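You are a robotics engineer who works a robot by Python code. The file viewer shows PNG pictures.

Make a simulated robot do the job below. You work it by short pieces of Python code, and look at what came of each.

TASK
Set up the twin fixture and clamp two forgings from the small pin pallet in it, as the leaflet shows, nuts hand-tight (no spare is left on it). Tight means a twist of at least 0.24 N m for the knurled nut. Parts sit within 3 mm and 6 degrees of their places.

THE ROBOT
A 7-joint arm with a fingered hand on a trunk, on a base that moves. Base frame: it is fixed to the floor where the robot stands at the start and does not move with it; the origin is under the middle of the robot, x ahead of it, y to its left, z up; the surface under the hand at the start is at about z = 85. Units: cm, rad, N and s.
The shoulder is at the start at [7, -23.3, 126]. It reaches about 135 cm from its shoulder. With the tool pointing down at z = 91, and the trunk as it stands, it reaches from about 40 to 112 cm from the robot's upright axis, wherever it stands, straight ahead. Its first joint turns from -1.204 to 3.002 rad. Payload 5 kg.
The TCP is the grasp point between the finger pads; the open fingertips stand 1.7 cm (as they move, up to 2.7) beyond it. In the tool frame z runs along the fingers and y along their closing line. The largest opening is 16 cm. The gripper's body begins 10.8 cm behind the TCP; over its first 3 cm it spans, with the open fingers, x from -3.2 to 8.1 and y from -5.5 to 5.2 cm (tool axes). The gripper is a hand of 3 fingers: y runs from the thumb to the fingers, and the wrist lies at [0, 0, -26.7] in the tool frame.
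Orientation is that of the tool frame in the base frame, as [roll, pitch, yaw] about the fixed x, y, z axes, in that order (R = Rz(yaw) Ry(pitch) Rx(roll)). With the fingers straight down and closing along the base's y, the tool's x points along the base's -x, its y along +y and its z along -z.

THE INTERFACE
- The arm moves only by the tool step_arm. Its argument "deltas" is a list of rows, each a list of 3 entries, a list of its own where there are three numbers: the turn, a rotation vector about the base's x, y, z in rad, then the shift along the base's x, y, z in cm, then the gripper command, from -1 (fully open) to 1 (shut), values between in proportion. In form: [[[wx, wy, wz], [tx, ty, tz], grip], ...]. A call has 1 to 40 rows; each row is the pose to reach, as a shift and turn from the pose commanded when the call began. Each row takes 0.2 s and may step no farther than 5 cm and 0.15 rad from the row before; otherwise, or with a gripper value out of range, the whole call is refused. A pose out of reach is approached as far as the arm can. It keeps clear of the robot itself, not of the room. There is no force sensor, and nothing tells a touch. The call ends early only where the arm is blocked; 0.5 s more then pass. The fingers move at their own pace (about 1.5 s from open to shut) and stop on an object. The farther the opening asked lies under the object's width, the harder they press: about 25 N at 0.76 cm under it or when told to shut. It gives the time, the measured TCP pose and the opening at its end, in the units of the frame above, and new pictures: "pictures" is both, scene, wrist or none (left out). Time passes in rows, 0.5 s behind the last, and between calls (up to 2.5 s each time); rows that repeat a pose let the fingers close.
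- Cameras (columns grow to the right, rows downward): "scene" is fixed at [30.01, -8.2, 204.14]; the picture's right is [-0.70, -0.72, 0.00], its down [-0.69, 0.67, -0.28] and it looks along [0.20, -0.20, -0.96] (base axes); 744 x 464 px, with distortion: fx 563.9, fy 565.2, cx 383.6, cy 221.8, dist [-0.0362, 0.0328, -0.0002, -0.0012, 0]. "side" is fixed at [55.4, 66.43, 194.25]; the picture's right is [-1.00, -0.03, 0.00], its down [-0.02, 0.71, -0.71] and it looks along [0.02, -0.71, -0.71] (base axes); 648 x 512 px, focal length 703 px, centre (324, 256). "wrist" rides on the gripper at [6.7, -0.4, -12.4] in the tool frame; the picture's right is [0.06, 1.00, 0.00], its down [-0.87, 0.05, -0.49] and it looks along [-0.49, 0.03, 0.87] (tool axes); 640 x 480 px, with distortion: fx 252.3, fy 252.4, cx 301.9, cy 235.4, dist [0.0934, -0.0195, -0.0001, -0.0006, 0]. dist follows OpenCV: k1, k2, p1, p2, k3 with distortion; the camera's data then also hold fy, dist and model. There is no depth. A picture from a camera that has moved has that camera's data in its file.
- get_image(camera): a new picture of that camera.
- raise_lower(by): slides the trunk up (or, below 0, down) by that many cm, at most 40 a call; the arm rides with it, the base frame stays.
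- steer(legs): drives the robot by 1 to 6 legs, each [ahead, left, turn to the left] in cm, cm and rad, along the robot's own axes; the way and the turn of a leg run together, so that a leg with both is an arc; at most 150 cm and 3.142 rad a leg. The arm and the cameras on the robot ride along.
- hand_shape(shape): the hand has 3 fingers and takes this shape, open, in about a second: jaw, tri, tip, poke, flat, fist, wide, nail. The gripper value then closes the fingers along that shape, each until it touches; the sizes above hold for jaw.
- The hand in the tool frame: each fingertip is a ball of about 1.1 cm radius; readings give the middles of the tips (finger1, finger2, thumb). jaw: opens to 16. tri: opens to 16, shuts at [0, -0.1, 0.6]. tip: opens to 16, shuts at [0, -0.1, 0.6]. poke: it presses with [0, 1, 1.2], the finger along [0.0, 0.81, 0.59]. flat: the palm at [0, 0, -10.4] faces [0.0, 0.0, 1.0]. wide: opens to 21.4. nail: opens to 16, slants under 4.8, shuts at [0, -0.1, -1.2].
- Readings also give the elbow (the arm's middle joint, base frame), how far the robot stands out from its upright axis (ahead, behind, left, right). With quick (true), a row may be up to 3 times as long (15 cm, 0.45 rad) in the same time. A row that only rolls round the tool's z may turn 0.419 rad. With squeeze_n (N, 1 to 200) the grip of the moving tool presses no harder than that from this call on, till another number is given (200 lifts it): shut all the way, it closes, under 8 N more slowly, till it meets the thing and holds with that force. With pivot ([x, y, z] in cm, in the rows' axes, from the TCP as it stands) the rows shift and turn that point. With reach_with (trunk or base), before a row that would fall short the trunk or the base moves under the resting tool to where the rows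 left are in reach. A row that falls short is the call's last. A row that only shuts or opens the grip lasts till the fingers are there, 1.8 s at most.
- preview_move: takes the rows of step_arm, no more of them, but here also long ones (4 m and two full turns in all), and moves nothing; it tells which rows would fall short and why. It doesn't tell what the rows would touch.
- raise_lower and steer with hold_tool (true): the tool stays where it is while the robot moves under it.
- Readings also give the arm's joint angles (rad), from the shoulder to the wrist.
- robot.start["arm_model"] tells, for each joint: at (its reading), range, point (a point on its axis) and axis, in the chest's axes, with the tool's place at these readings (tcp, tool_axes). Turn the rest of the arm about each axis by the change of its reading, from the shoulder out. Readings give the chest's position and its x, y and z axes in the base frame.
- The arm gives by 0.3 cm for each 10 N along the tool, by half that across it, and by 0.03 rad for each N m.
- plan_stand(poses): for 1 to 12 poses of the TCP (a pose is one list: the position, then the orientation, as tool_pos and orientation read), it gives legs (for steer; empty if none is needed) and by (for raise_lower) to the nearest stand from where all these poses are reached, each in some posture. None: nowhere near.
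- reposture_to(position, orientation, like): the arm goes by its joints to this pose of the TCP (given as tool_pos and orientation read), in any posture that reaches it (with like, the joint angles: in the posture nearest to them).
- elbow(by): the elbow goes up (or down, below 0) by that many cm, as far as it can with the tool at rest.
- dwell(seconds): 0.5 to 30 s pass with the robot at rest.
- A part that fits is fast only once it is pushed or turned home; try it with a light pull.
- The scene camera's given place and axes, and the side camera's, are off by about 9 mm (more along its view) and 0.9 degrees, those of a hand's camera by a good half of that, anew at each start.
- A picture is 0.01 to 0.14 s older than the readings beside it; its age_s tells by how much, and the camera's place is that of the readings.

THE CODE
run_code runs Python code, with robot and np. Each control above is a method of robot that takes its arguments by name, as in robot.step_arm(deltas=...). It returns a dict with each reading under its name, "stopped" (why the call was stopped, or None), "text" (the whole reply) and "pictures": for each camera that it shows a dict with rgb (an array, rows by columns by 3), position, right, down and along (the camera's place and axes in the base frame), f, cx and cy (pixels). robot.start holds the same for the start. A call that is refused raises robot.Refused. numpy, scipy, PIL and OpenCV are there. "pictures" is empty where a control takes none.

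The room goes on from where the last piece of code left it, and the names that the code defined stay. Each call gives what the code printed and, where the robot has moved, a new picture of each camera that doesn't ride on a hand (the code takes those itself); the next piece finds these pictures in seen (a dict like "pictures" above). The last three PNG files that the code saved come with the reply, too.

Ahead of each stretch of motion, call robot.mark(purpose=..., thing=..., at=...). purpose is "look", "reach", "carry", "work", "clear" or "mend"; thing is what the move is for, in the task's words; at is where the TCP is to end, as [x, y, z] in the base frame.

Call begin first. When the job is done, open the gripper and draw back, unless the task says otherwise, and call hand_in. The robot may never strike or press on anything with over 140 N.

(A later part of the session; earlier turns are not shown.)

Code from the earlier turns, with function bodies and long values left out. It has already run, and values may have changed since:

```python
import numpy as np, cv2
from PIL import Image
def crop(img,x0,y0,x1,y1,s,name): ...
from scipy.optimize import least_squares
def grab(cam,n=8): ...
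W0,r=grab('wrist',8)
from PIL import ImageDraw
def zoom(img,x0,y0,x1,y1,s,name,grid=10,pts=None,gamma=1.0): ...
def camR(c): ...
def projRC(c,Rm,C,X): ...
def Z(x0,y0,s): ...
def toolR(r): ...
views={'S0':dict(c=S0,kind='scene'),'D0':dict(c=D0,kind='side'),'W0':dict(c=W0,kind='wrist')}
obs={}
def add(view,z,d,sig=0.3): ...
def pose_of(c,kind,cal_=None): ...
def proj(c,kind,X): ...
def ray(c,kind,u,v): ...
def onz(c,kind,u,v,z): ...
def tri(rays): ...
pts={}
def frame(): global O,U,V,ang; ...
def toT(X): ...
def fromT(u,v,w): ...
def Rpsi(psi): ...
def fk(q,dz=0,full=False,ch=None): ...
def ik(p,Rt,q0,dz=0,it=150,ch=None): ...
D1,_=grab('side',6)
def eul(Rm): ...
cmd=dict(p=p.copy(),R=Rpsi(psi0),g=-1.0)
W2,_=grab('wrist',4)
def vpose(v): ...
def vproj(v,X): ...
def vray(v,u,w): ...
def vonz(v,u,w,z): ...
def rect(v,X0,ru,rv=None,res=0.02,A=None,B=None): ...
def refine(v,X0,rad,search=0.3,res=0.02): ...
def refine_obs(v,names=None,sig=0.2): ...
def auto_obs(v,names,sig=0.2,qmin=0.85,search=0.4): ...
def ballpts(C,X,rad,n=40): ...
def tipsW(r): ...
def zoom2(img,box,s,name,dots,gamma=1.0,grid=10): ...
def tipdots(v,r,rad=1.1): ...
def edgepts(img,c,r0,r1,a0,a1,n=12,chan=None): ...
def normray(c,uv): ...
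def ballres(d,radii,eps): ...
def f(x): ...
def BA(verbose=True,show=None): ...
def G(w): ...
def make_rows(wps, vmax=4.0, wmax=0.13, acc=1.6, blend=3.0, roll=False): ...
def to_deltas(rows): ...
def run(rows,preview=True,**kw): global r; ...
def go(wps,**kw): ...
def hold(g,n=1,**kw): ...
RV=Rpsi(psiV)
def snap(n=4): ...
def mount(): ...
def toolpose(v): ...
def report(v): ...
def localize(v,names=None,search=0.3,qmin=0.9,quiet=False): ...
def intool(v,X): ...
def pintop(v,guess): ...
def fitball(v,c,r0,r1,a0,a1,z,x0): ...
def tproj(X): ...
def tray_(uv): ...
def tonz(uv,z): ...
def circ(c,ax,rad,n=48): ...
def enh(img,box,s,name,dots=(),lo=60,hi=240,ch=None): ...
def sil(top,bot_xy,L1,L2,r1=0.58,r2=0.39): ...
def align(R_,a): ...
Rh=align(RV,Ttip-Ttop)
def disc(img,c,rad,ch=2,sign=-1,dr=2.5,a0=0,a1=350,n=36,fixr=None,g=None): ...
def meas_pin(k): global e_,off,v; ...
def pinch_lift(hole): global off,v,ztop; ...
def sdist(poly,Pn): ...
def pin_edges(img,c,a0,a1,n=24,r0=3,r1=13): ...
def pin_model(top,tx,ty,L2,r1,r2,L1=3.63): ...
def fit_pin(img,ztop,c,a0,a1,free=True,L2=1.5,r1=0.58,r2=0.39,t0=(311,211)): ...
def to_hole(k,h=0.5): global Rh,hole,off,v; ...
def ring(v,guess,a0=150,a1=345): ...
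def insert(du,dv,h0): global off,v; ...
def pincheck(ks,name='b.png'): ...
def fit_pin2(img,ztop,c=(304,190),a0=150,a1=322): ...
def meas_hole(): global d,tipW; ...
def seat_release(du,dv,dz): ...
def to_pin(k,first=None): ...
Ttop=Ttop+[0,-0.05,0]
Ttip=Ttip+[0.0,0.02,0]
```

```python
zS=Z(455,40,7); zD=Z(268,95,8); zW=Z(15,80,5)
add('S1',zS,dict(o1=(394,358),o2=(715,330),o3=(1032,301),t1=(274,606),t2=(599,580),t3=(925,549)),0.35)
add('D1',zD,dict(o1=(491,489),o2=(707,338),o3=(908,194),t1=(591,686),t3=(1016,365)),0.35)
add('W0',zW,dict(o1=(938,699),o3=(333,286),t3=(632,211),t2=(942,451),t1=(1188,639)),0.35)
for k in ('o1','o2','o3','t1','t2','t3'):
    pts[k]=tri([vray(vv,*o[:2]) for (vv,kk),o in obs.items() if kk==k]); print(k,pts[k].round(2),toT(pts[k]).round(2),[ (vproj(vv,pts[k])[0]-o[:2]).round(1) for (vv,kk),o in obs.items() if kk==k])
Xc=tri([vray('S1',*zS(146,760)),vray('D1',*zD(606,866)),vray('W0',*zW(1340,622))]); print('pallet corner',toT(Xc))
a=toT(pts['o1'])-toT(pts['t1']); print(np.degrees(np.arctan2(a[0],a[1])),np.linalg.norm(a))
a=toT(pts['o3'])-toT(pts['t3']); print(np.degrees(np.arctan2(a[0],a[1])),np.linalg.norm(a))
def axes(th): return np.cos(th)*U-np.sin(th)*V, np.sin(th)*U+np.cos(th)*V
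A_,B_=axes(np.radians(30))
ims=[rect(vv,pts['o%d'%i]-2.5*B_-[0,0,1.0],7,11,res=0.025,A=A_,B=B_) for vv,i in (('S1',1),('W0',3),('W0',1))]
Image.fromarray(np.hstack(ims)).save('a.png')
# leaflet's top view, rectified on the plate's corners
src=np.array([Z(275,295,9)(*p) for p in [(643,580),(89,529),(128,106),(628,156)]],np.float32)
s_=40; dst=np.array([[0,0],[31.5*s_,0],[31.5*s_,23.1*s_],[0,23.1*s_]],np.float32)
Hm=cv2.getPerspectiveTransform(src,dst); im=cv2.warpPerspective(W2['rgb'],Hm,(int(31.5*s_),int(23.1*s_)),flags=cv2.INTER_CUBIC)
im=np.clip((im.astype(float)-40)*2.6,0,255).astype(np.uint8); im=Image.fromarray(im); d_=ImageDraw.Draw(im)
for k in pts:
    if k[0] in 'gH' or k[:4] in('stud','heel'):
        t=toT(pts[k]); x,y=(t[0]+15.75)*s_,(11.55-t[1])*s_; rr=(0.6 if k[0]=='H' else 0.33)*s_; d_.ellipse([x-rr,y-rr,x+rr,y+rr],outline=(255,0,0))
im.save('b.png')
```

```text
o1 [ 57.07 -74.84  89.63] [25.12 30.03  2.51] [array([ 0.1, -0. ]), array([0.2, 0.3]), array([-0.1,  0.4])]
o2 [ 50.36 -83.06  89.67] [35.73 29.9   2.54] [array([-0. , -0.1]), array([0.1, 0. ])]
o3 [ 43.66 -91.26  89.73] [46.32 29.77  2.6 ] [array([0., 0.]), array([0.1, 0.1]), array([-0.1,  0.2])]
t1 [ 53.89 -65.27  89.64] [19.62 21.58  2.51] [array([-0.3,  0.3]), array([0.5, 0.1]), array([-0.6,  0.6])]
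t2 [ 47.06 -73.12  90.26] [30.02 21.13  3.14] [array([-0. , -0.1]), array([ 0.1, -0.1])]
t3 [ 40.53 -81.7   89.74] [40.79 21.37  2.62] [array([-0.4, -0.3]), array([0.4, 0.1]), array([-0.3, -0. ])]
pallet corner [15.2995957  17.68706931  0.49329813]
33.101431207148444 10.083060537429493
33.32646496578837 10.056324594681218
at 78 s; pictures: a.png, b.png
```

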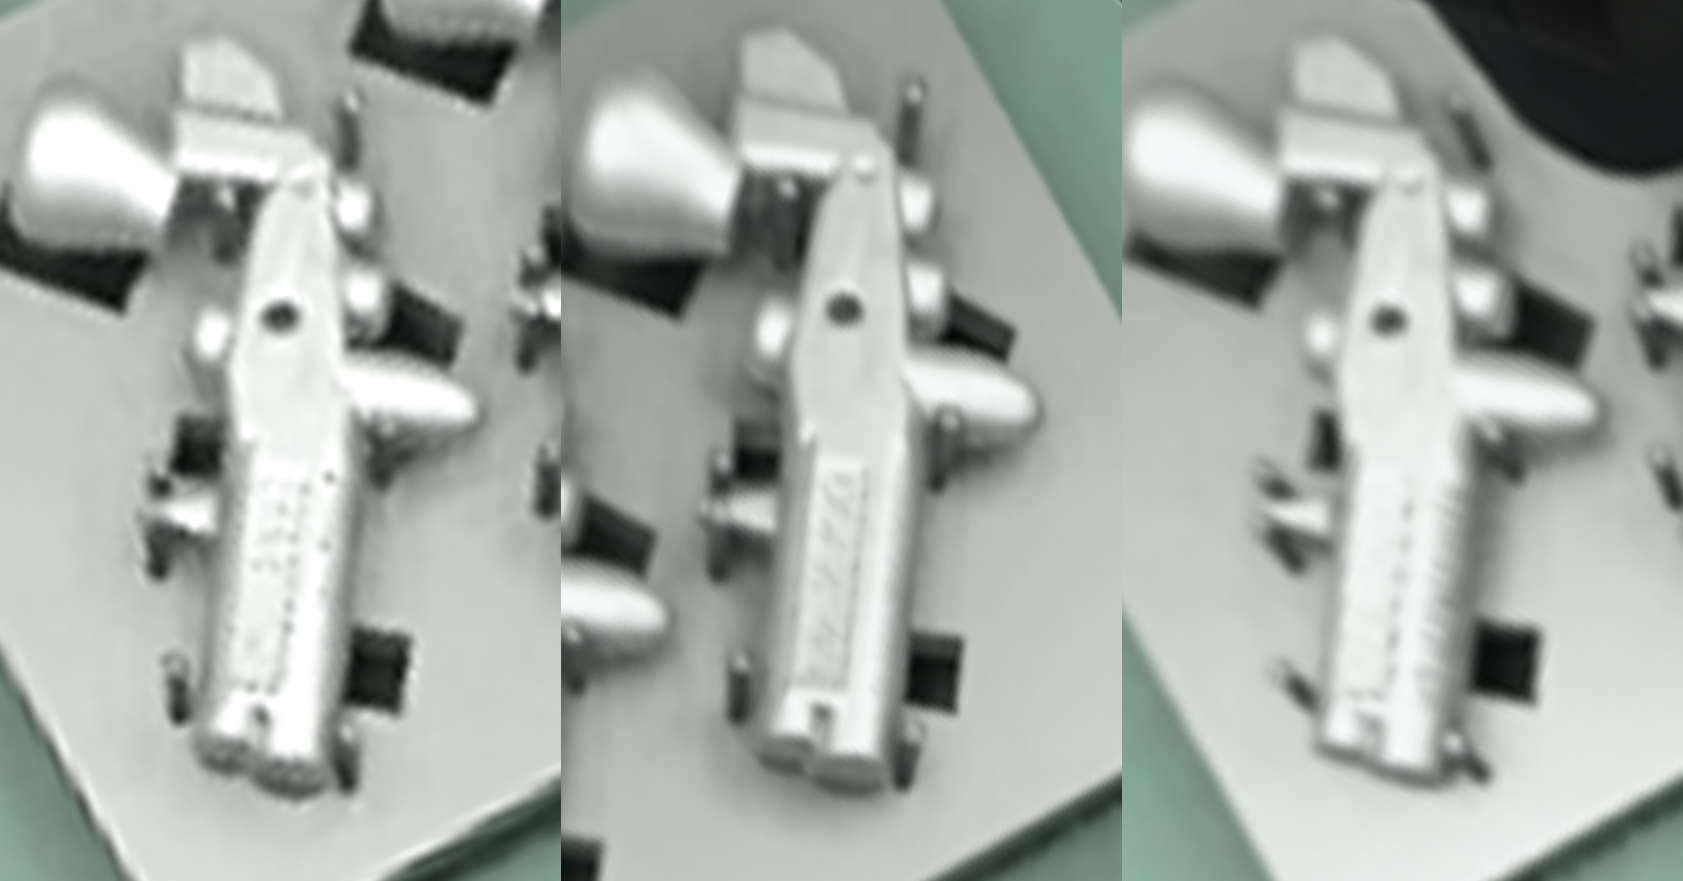

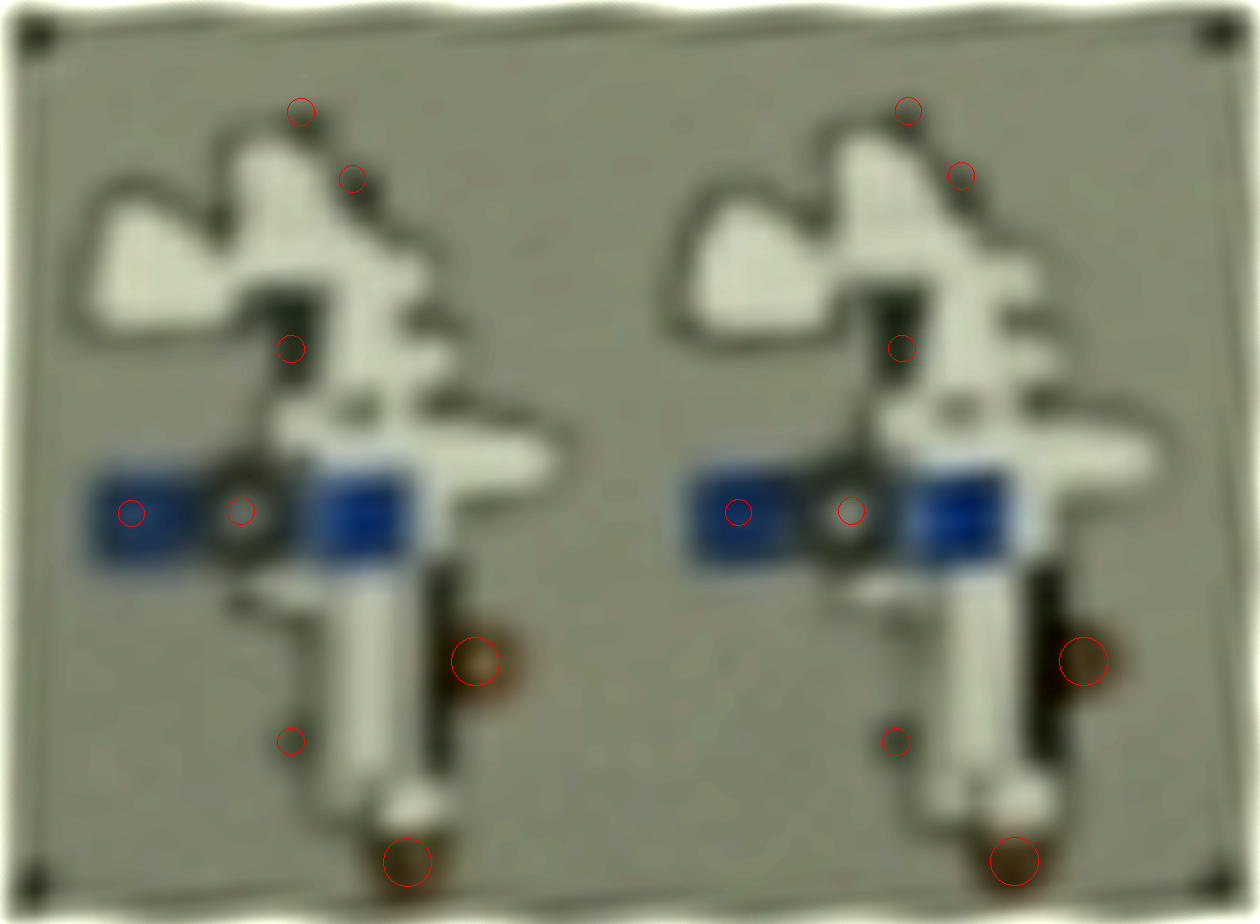

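```python
seat_release(0.0,-0.03,0.05)
robot.mark(purpose='clear',thing='locating pin',at=[float(a) for a in cmd['p']+[0,0,6]])
thP=np.radians(33.2); AP,BP=axes(thP); RF=Rpsi(ang+np.pi-thP)
g1=pts['o1']-6.7*BP; 
robot.mark(purpose='reach',thing='forging',at=[float(a) for a in g1-[0,0,0.3]])
p_=cmd['p']
go([(p_+[0,0,2.8],Rh,G(2.3)),(np.r_[p_[:2],O[2]+10.5],RV,G(2.8)),(np.r_[g1[:2],O[2]+11.0],RF,G(7.0))],vmax=4.2,acc=1.4,blend=2.5)
v=snap(8); pincheck(['HA1','HA2','HB1','HB2'])
zoom2(views[v]['c']['rgb'],(0,0,640,480),2,'a.png',np.vstack([vproj(v,pts[k]) for k in pts]),grid=50)
```

```text
t 79.5 stopped None pos [36.11, -37.32, 90.2] err [-0.02  0.04  0.  ] [ 0.     0.001 -0.001] w 2.26 tips [[1.54, 2.17, 0.53], [-1.49, 2.15, 0.57], [0.03, -2.22, 0.43]] q [1.553, 1.229, -2.136, 2.173, -1.105, -0.267, -0.028]
t 82.9 stopped None pos [55.01, -68.51, 98.19] err [ 0.04 -0.03  0.07] [ 0.001 -0.     0.002] w 6.9 tips [[1.5, 4.5, 0.6], [-1.5, 4.49, 0.65], [-0.02, -4.71, 0.45]] q [1.721, 1.29, -2.093, 1.494, -1.196, 0.063, -1.686]
at 83 s; pictures: scene, side, b.png, a.png
```

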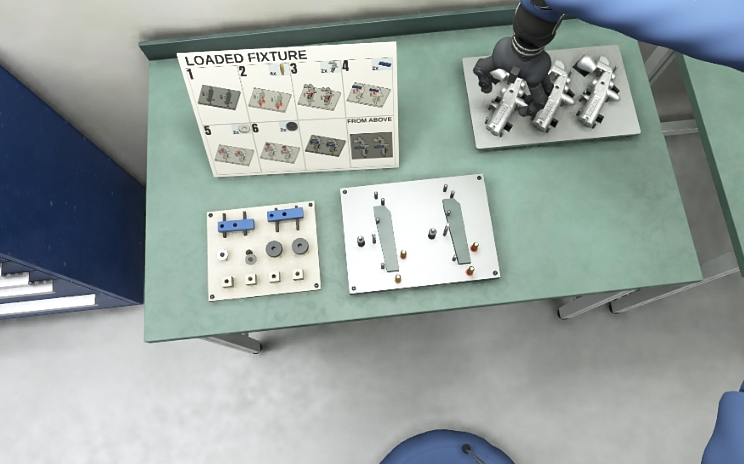

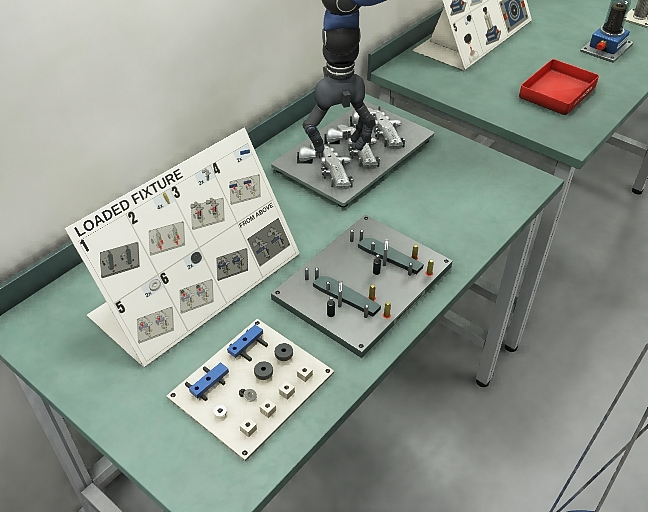

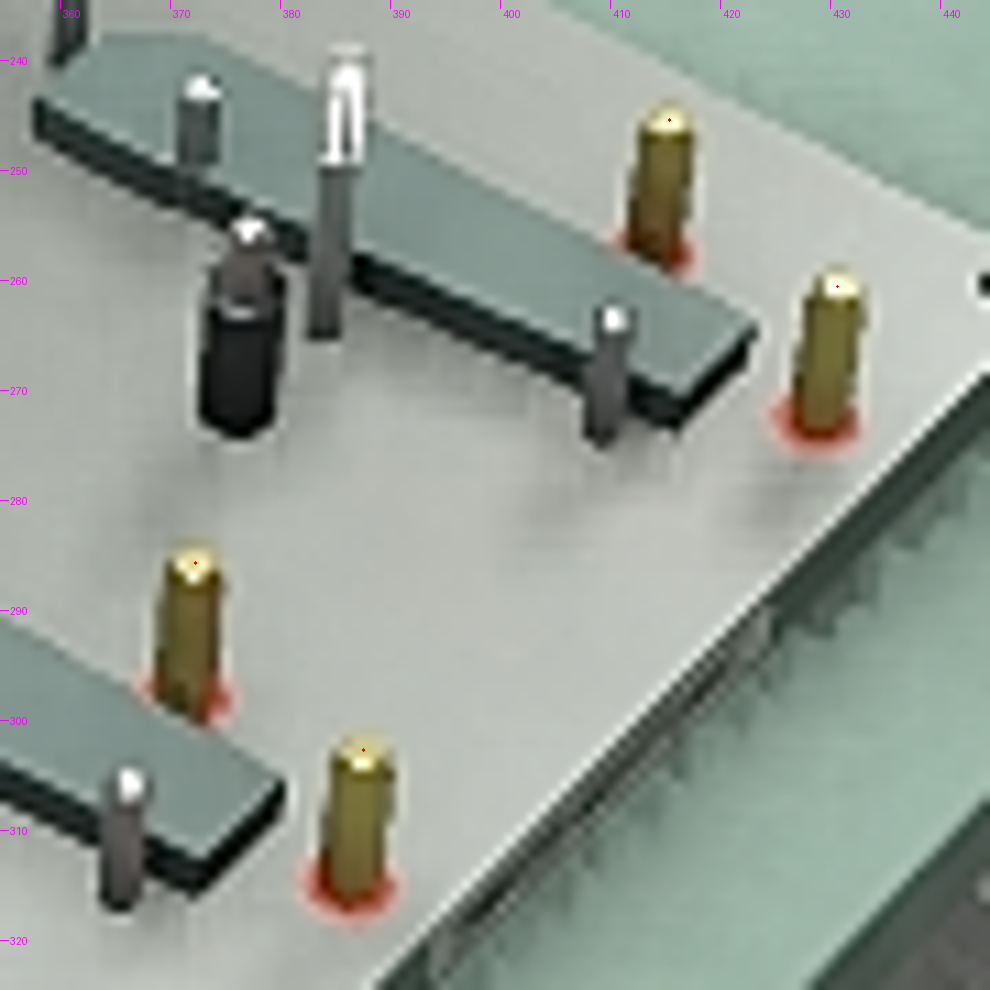

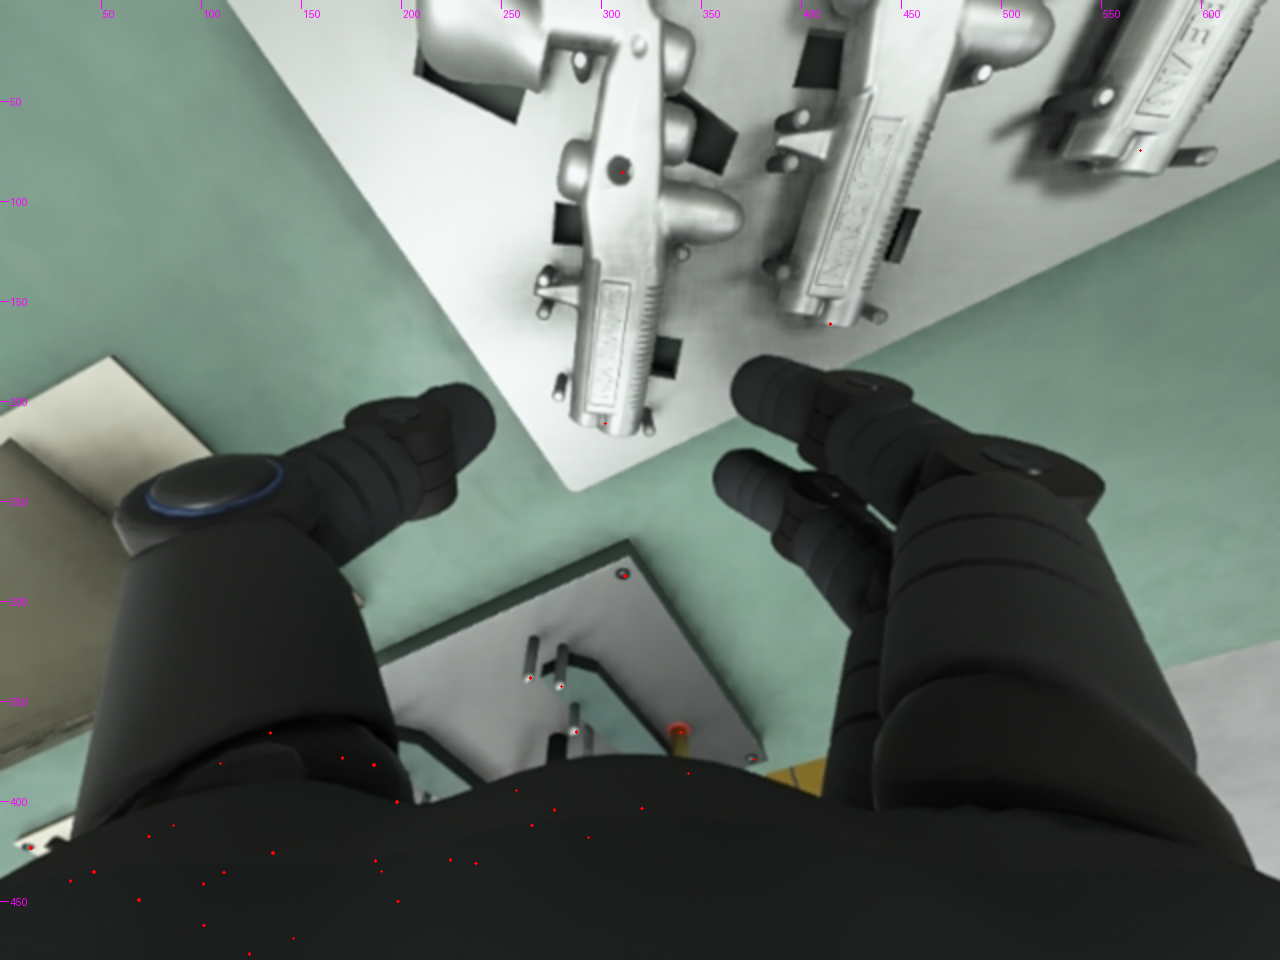

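```python
vF=v; off=localize(v,search=0.4,qmin=0.85)
zoom(views[v]['c']['rgb'],240,0,390,130,8,'a.png')
zoom(views[v]['c']['rgb'],240,110,390,250,8,'b.png')
zoom(views[v]['c']['rgb'],370,0,620,175,5,'c.png')
```

```text
W26 [('F2', np.float64(0.95))] res [0.07 0.07] e [ 0.0019 -0.0019  0.0003 -0.0734  0.0159  0.0387]
W26 tool [ 54.98 -68.45  98.22] minus cmd [0.01 0.03 0.09] [0.0037 0.0026 0.0017] minus reading [-0.03  0.06  0.03]
at 83 s; pictures: a.png, b.png, c.png
```

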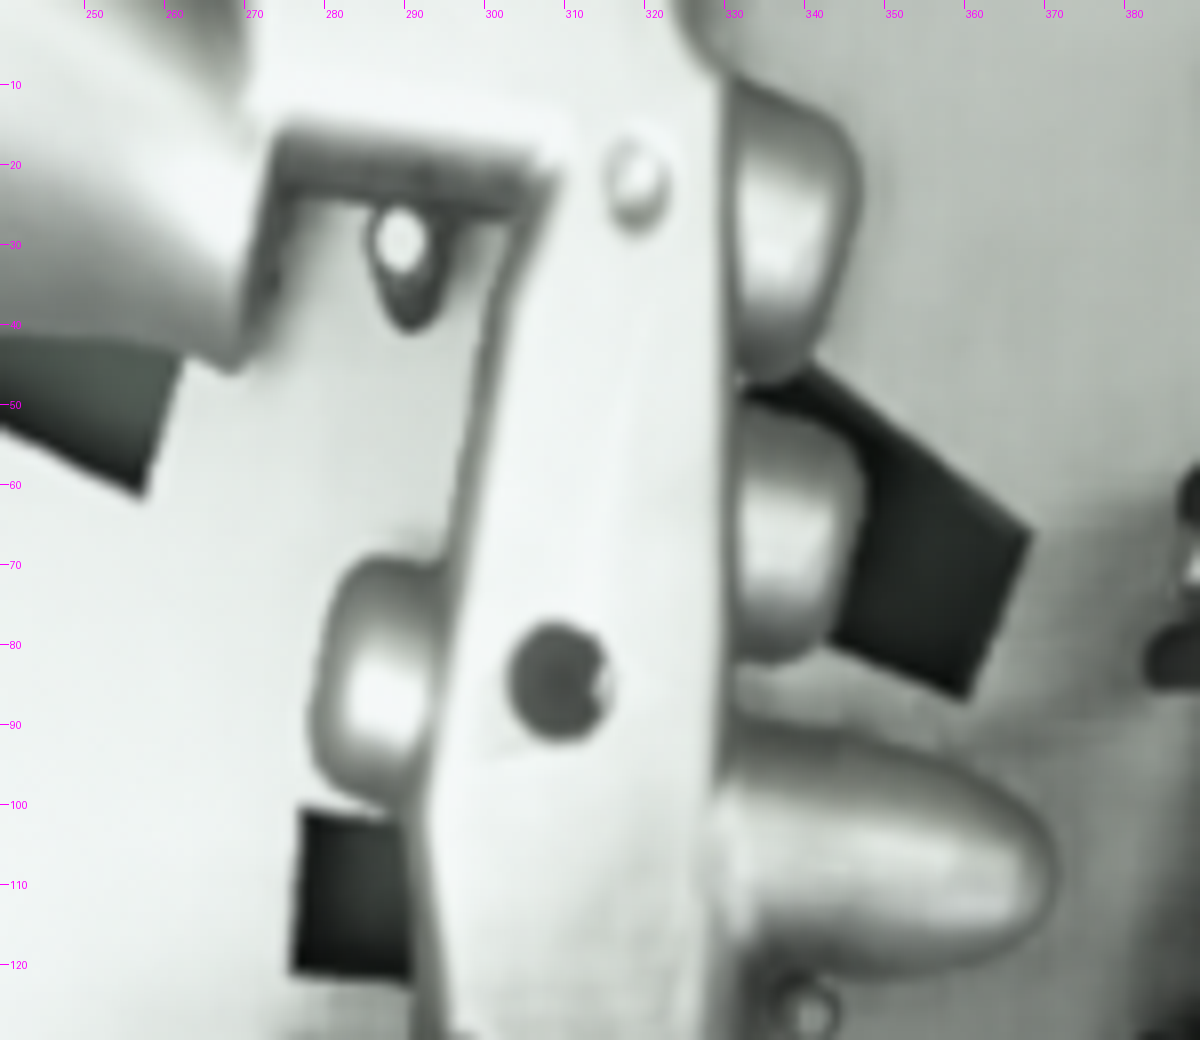

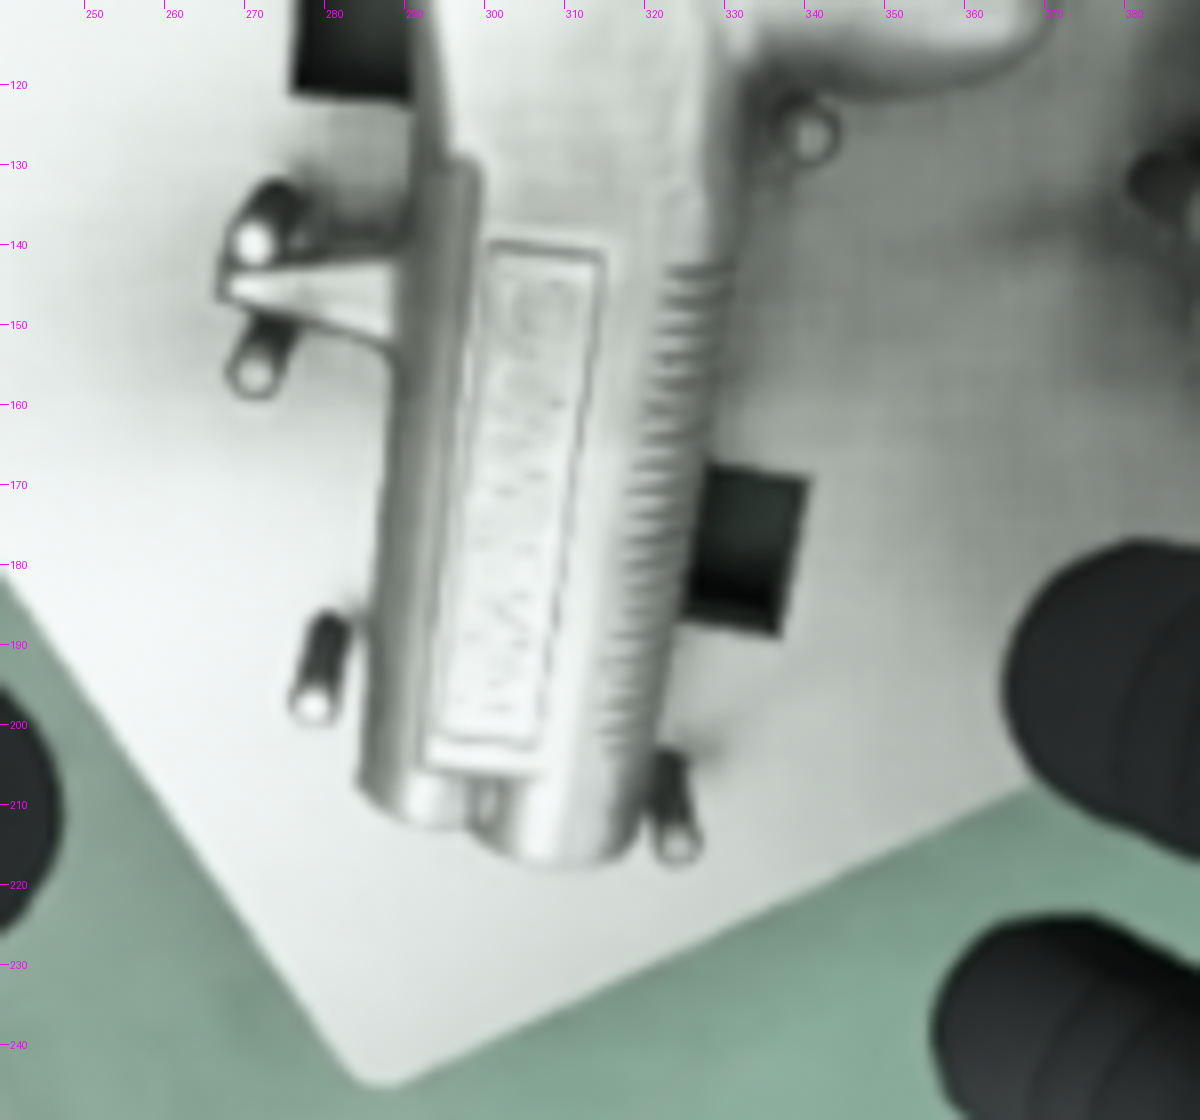

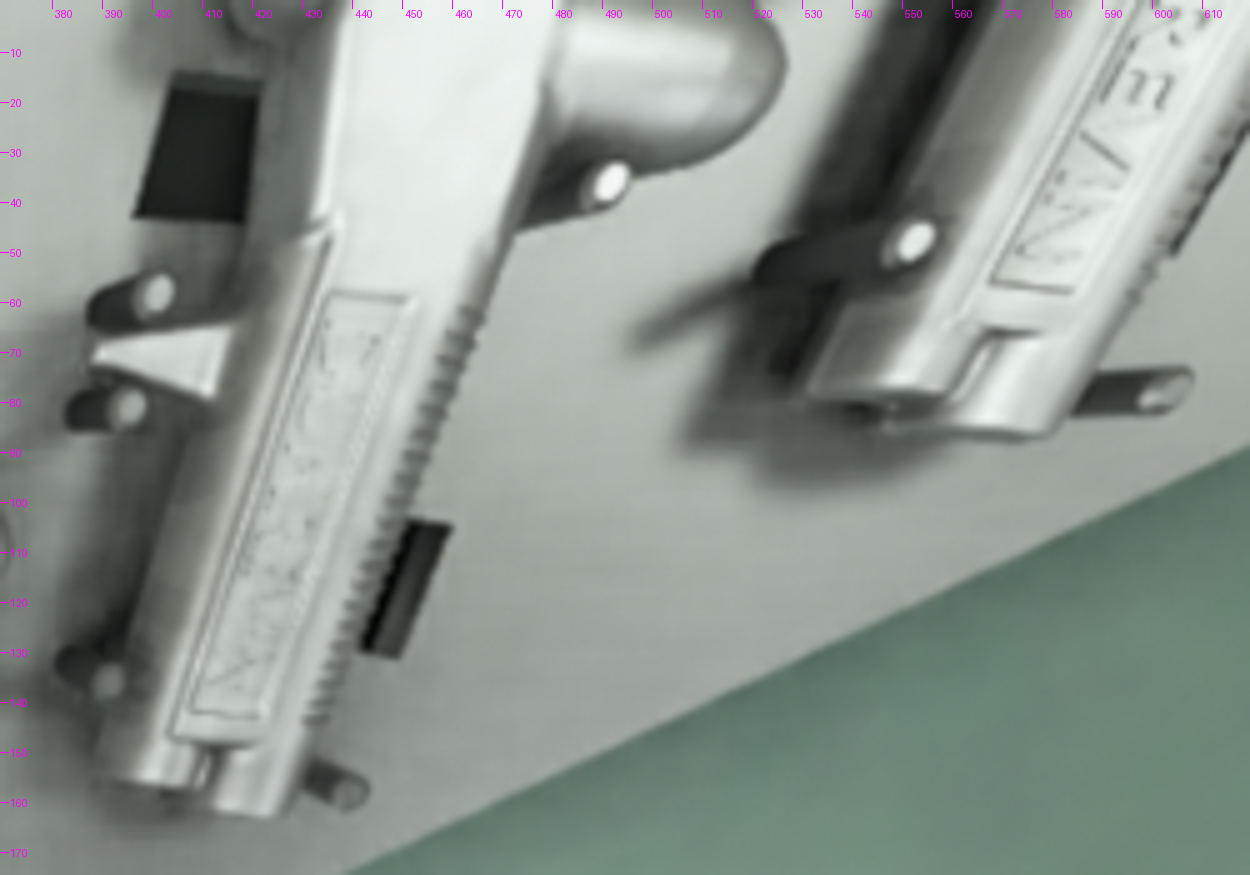

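```python
za=Z(240,0,8); zb=Z(240,110,8); zc_=Z(370,0,5)
add(vF,za,dict(o1=(558,683)),0.4)
pitch=(pts['o3']-pts['o1'])/2; pitch[2]=0; print(pitch)
def tri_n(l): 
    rays=[]
    for i,uv in l: C,w=vray(vF,*uv); rays.append((C-i*pitch,w))
    return tri(rays)
PP={'Pa':[(0,zb(256,245)),(1,zc_(156,293))],'Pb':[(0,zb(255,375)),(1,zc_(128,406))],'Pc':[(0,zb(314,706)),(1,zc_(109,681)),(2,zc_(914,242))],'Pd':[(0,zb(679,845)),(1,zc_(349,794)),(2,zc_(1167,390))],'Pe':[(0,zb(813,136)),(1,zc_(610,183))],
 'win1':[(0,za(293,973)),(1,zc_(133,217))],'win2':[(0,zb(812,478)),(1,zc_(452,527))],'win3':[(0,zb(780,639)),(1,zc_(400,658))],
 'labTL':[(0,zb(490,243)),(1,zc_(330,291))],'labTR':[(0,zb(603,256)),(1,zc_(410,298))],'labBL':[(0,zb(438,737)),(1,zc_(190,712)),(2,zc_(990,283))],'labBR':[(0,zb(535,746)),(1,zc_(262,717)),(2,zc_(1074,294))],
 'spur':[(0,zb(228,288)),(1,zc_(97,353))]}
Xo=vonz(vF,*za(558,683),89.62); print(Xo,pts['o1'])
def toF(X,o=None,th=None):
    A_,B_=axes(thP if th is None else th); d=np.asarray(X)-(Xo if o is None else o); return np.stack([d@A_,d@B_,np.asarray(X)[...,2]-O[2]],-1)
PX={k:tri_n(l) for k,l in PP.items()}
for k in PX: print(k,toF(PX[k]).round(2))
def topview(vv,o,th,zw,name,ra=7.5,b0=-13,b1=9,res=0.02,marks=()):
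    A_,B_=axes(th); c=o+B_*(b0+b1)/2; c[2]=O[2]+zw
    im=Image.fromarray(rect(vv,c,ra,(b1-b0)/2,res=res,A=A_,B=B_)); d_=ImageDraw.Draw(im)
    px=lambda a,b:((a+ra)/res,(b1-b)/res)
    for a in range(-int(ra),int(ra)+1): d_.line([px(a,b0),px(a,b0+0.3)],fill=(255,0,255)); d_.text(px(a+0.05,b0+0.5),str(a),fill=(255,0,255))
    for b in range(int(b0),int(b1)+1): d_.line([px(-ra,b),px(-ra+0.3,b)],fill=(255,0,255)); d_.text(px(-ra+0.35,b+0.1),str(b),fill=(255,0,255))
    for (a,b,rr,col) in marks: d_.ellipse([*px(a-rr,b+rr),*px(a+rr,b-rr)],outline=col)
    if name: im.save(name)
    return im
mk=[(*toF(PX[k])[:2],0.28,(0,0,255)) for k in ('Pa','Pb','Pc','Pd','Pe')]
i1=topview(vF,Xo,thP,1.55,None,marks=mk); i2=topview('W0',Xo+2*pitch,thP,1.55,None,marks=mk)
Image.fromarray(np.hstack([np.array(i1),np.array(i2)])).save('a.png')
```

```text
[-6.70259888 -8.20814345  0.        ]
[ 57.09113401 -74.80121796  89.62      ] [ 57.07018765 -74.83888933  89.63409065]
Pa [-2.77 -3.88  2.84]
Pb [-2.79 -5.15  2.81]
Pc [-2.11 -8.72  2.93]
Pd [  2.24 -10.22   2.85]
Pe [ 2.71 -2.54  2.88]
win1 [-2.61 -2.77  0.31]
win2 [ 3.64 -6.48  0.43]
win3 [ 3.51 -8.44  0.53]
labTL [-0.4  -3.73  2.72]
labTR [ 0.76 -3.78  2.64]
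labBL [-0.67 -9.11  2.7 ]
labBR [ 0.49 -9.16  2.7 ]
spur [-3.15 -4.5   1.92]
at 83 s; pictures: a.png
```

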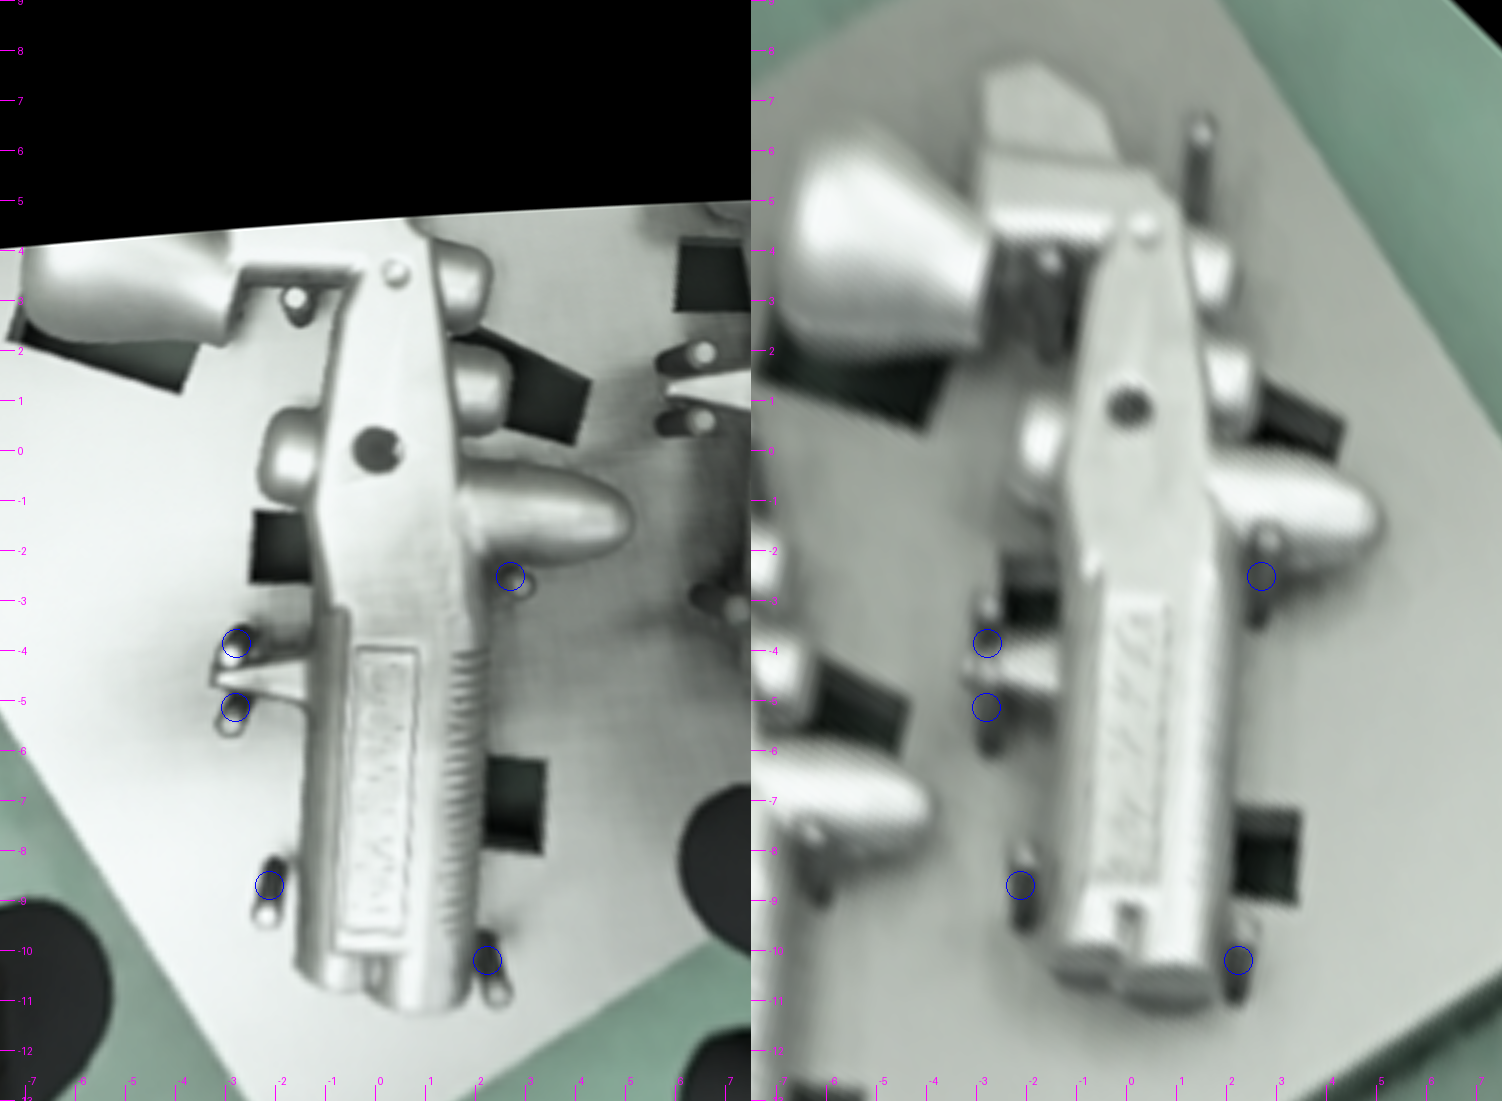

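```python
thH=np.radians(36.1); AH,BH=axes(thH); YAWG=np.radians(4)
RG=Rpsi(ang+np.pi-thH+YAWG); OFFP=np.array([0.03,0.01,0.08])
def gpos(o,w): p=o+0.68*AH-6.8*BH; p[2]=O[2]+w; return p
robot.mark(purpose='reach',thing='forging',at=[float(a) for a in gpos(Xo,2.3)])
go([(gpos(Xo,5.2)-OFFP,RG,G(4.8))],vmax=3,acc=1.2)
v=snap(8); off=localize(v,search=0.4,qmin=0.85)
zoom(views[v]['c']['rgb'],200,0,420,260,5,'a.png',gamma=0.8)
```

```text
t 84.4 stopped None pos [54.68, -68.56, 92.3] err [ 0.08 -0.13  0.06] [-0.003 -0.002 -0.   ] w 4.91 tips [[1.47, 3.5, 0.6], [-1.55, 3.49, 0.62], [-0.04, -3.63, 0.57]] q [1.662, 1.257, -2.15, 1.464, -1.08, 0.068, -1.693]
W27 [] res [] e [0. 0. 0. 0. 0. 0.]
W27 tool [ 54.75 -68.44  92.32] minus cmd [ 0.15 -0.01  0.07] [-0.0005 -0.0005  0.0018] minus reading [0.07 0.12 0.02]
at 84 s; pictures: scene, side, a.png
```

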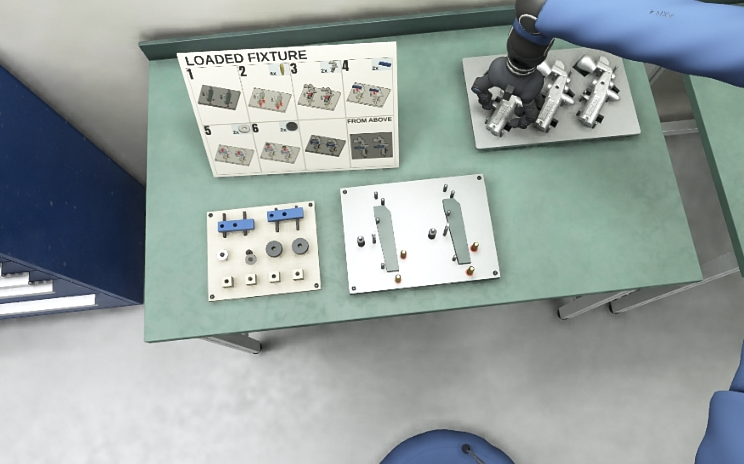

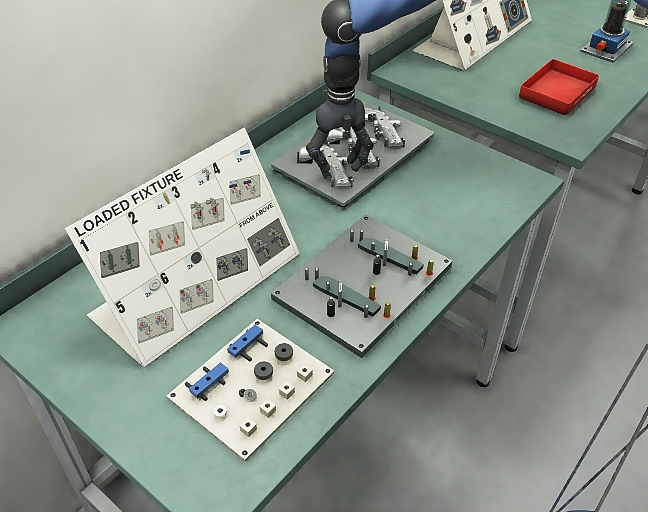

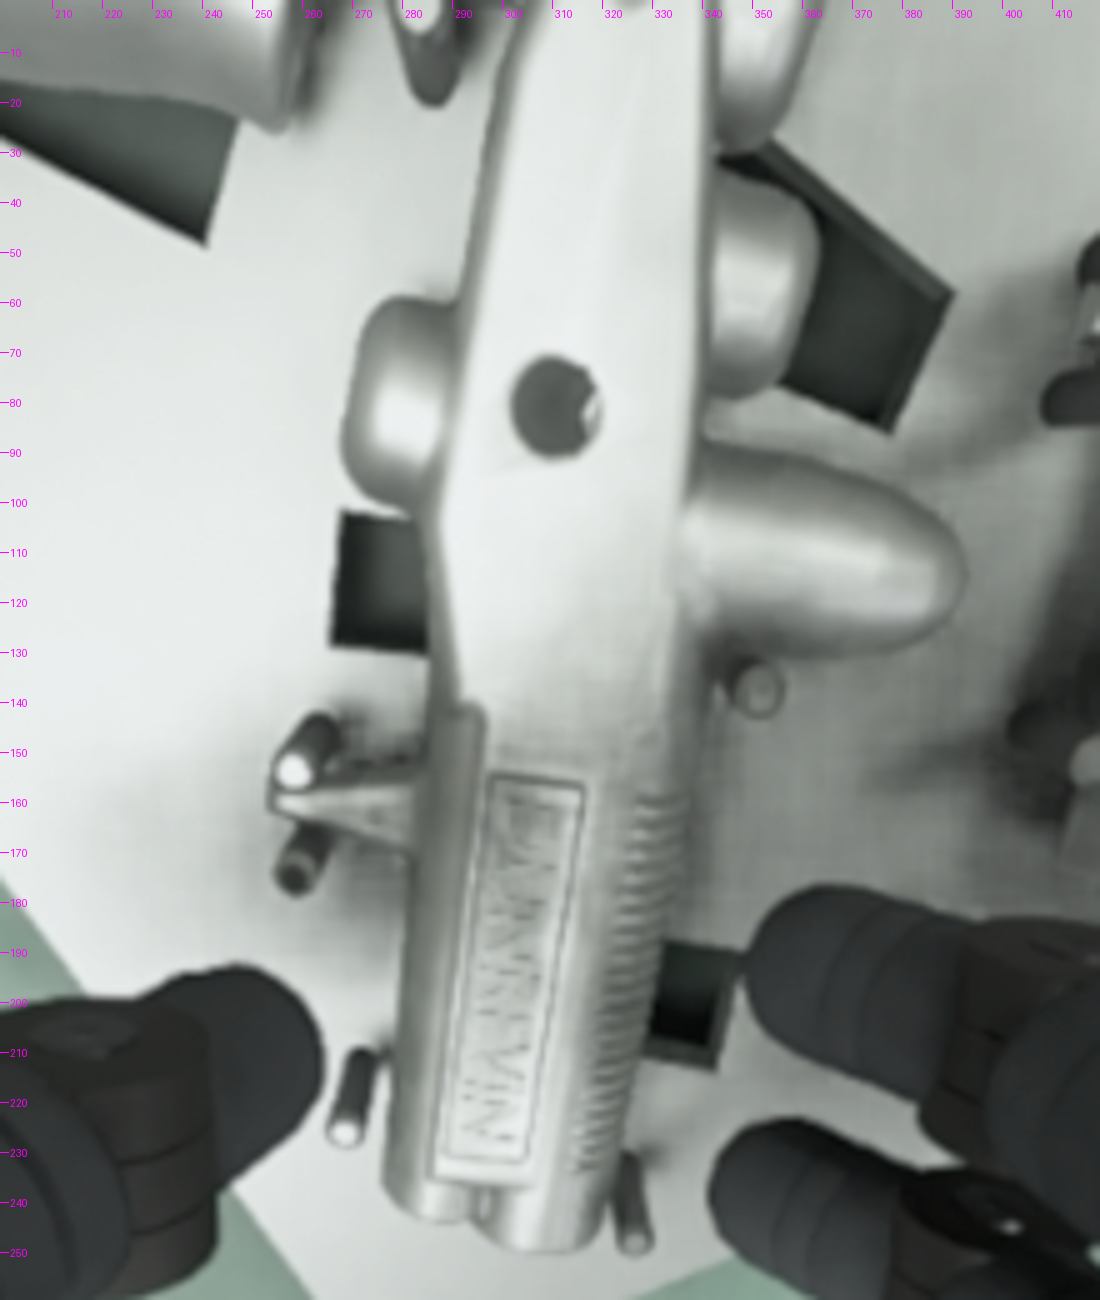

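```python
z5=Z(200,0,5)
ob={'Pa':(294,772),'Pb':(294,878),'Pc':(346,1131),'Pd':(636,1240),'Pe':(760,690),'win1':(331,645),'win3':(716,1070),'labTL':(491,774),'labTR':(584,786),'labBL':(441,1156),'labBR':(527,1162),'oval':(556,407)}
PX['oval']=Xo
def locate(v,L,sig=0.4):
    def f(e):
        views[v]['e']=e
        return np.concatenate([(vproj(v,X_)[0]-uv)/sig for X_,uv in L]+[e[:3]/0.0025,e[3:]/0.08])
    s=least_squares(f,np.zeros(6),loss='soft_l1',f_scale=2); views[v]['e']=s.x; print('res',(s.fun[:-6]*sig).round(1),s.x.round(3)); return report(v)
off=locate(v,[(PX[k],np.array(z5(*ob[k]))) for k in ob]); vF2=v
p_,R_=toolpose(v)
for k in PX: print(k,toF(PX[k],th=thH).round(2),intool(v,PX[k]).round(2))
print('tcp',toF(p_,th=thH))
i1=topview(vF2,Xo,thH,1.58,'a.png',ra=5.5,b0=-12,b1=4,res=0.0125,marks=[(*toF(p_+R_@np.array(t),th=thH)[:2],rr,(255,0,0)) for t,rr in [((1.5,2.65,0),1),((-1.5,2.65,0),1),((0,-2.85,0),1.17)]]+[(*toF(PX[k],th=thH)[:2],0.26,(0,0,255)) for k in ('Pa','Pb','Pc','Pd','Pe')]+[(3.14,-6.62,0.6,(255,200,0)),(-1.5,-8.62,0.3,(0,200,0)),(-1.47,1.21,0.3,(0,200,0)),(1.43,-11.63,0.6,(255,200,0)),(-2.72,-2.85,0.35,(0,200,0))])
```

```text
res [ 0.1 -0.3  0.1 -0.7 -0.5  0.1 -0.1 -0.1  0.5  0.4  0.4 -0.2  0.2  0.3 -0.   0.  -0.  -0.3  0.8 -0.1 -0.6  0.4 -0.6  0.5] [ 0.001  0.    -0.004 -0.027  0.038 -0.025]
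W27 tool [ 54.72 -68.39  92.3 ] minus cmd [0.11 0.04 0.05] [-0.0002  0.0019 -0.0018] minus reading [ 0.04  0.17 -0.  ]
Pa [-2.57 -4.01  2.84] [ 3.01 -2.97  2.33]
Pb [-2.52 -5.28  2.81] [ 1.74 -3.01  2.36]
Pc [-1.67 -8.81  2.93] [-1.84 -2.39  2.24]
Pd [  2.76 -10.09   2.85] [-3.42  1.94  2.33]
Pe [ 2.84 -2.4   2.88] [4.25 2.54 2.3 ]
win1 [-2.46 -2.9   0.31] [ 4.11 -2.79  4.85]
win2 [ 3.96 -6.29  0.43] [0.29 3.39 4.75]
win3 [ 3.94 -8.25  0.53] [-1.66  3.23  4.65]
labTL [-0.21 -3.75  2.72] [ 3.11 -0.59  2.45]
labTR [ 0.95 -3.74  2.64] [3.04 0.57 2.54]
labBL [-0.21 -9.13  2.7 ] [-2.26 -0.96  2.47]
labBR [ 0.95 -9.12  2.7 ] [-2.33  0.2   2.48]
spur [-2.92 -4.65  1.92] [ 2.39 -3.36  3.25]
oval [0.  0.  2.5] [ 6.84 -0.13  2.68]
tcp [ 0.58934696 -6.81010084  5.17390475]
at 84 s; pictures: a.png
```

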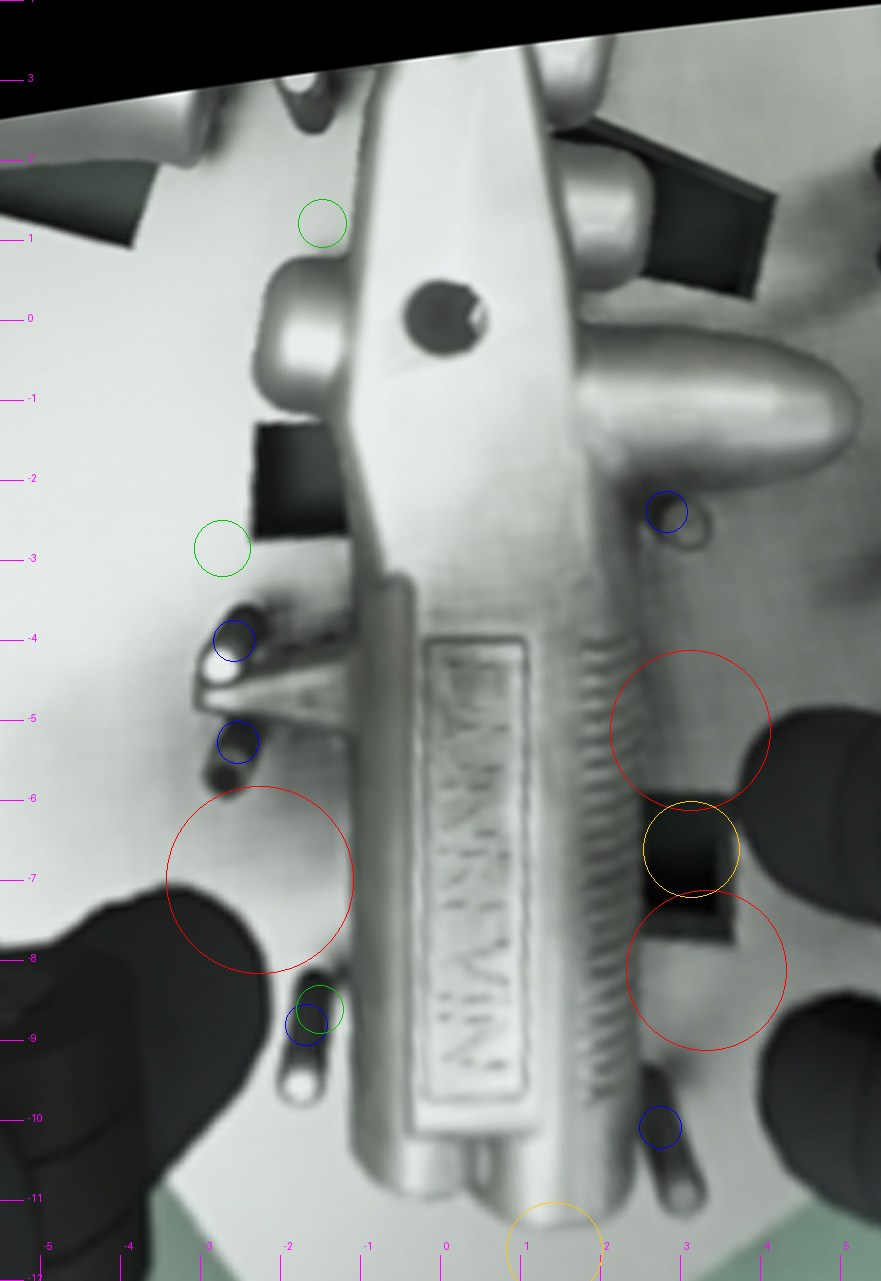

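```python
tp=gpos(Xo,2.3)-np.array([0.09,0.02,0.06])
rows=make_rows([(tp,RG,G(4.7))],vmax=1.2,acc=0.6)+[(tp,RG,1.0)]
run(rows,squeeze_n=45)
v=snap(8); report(v)
zoom(views[v]['c']['rgb'],190,0,430,290,4.5,'a.png',gamma=0.8)
```

```text
t 87.9 stopped None pos [54.54, -68.42, 89.16] err [-0.    0.02 -0.2 ] [-0.002 -0.001 -0.   ] w 3.34 tips [[1.57, 2.69, 0.63], [-1.54, 2.32, 0.6], [0.0, -2.65, 0.37]] q [1.607, 1.241, -2.15, 1.442, -1.03, 0.068, -1.691]
W28 tool [ 54.56 -68.52  89.15] minus cmd [ 0.01 -0.07 -0.21] [-0.0012 -0.0011 -0.0004] minus reading [ 0.02 -0.1  -0.01]
at 88 s; pictures: scene, side, a.png
```

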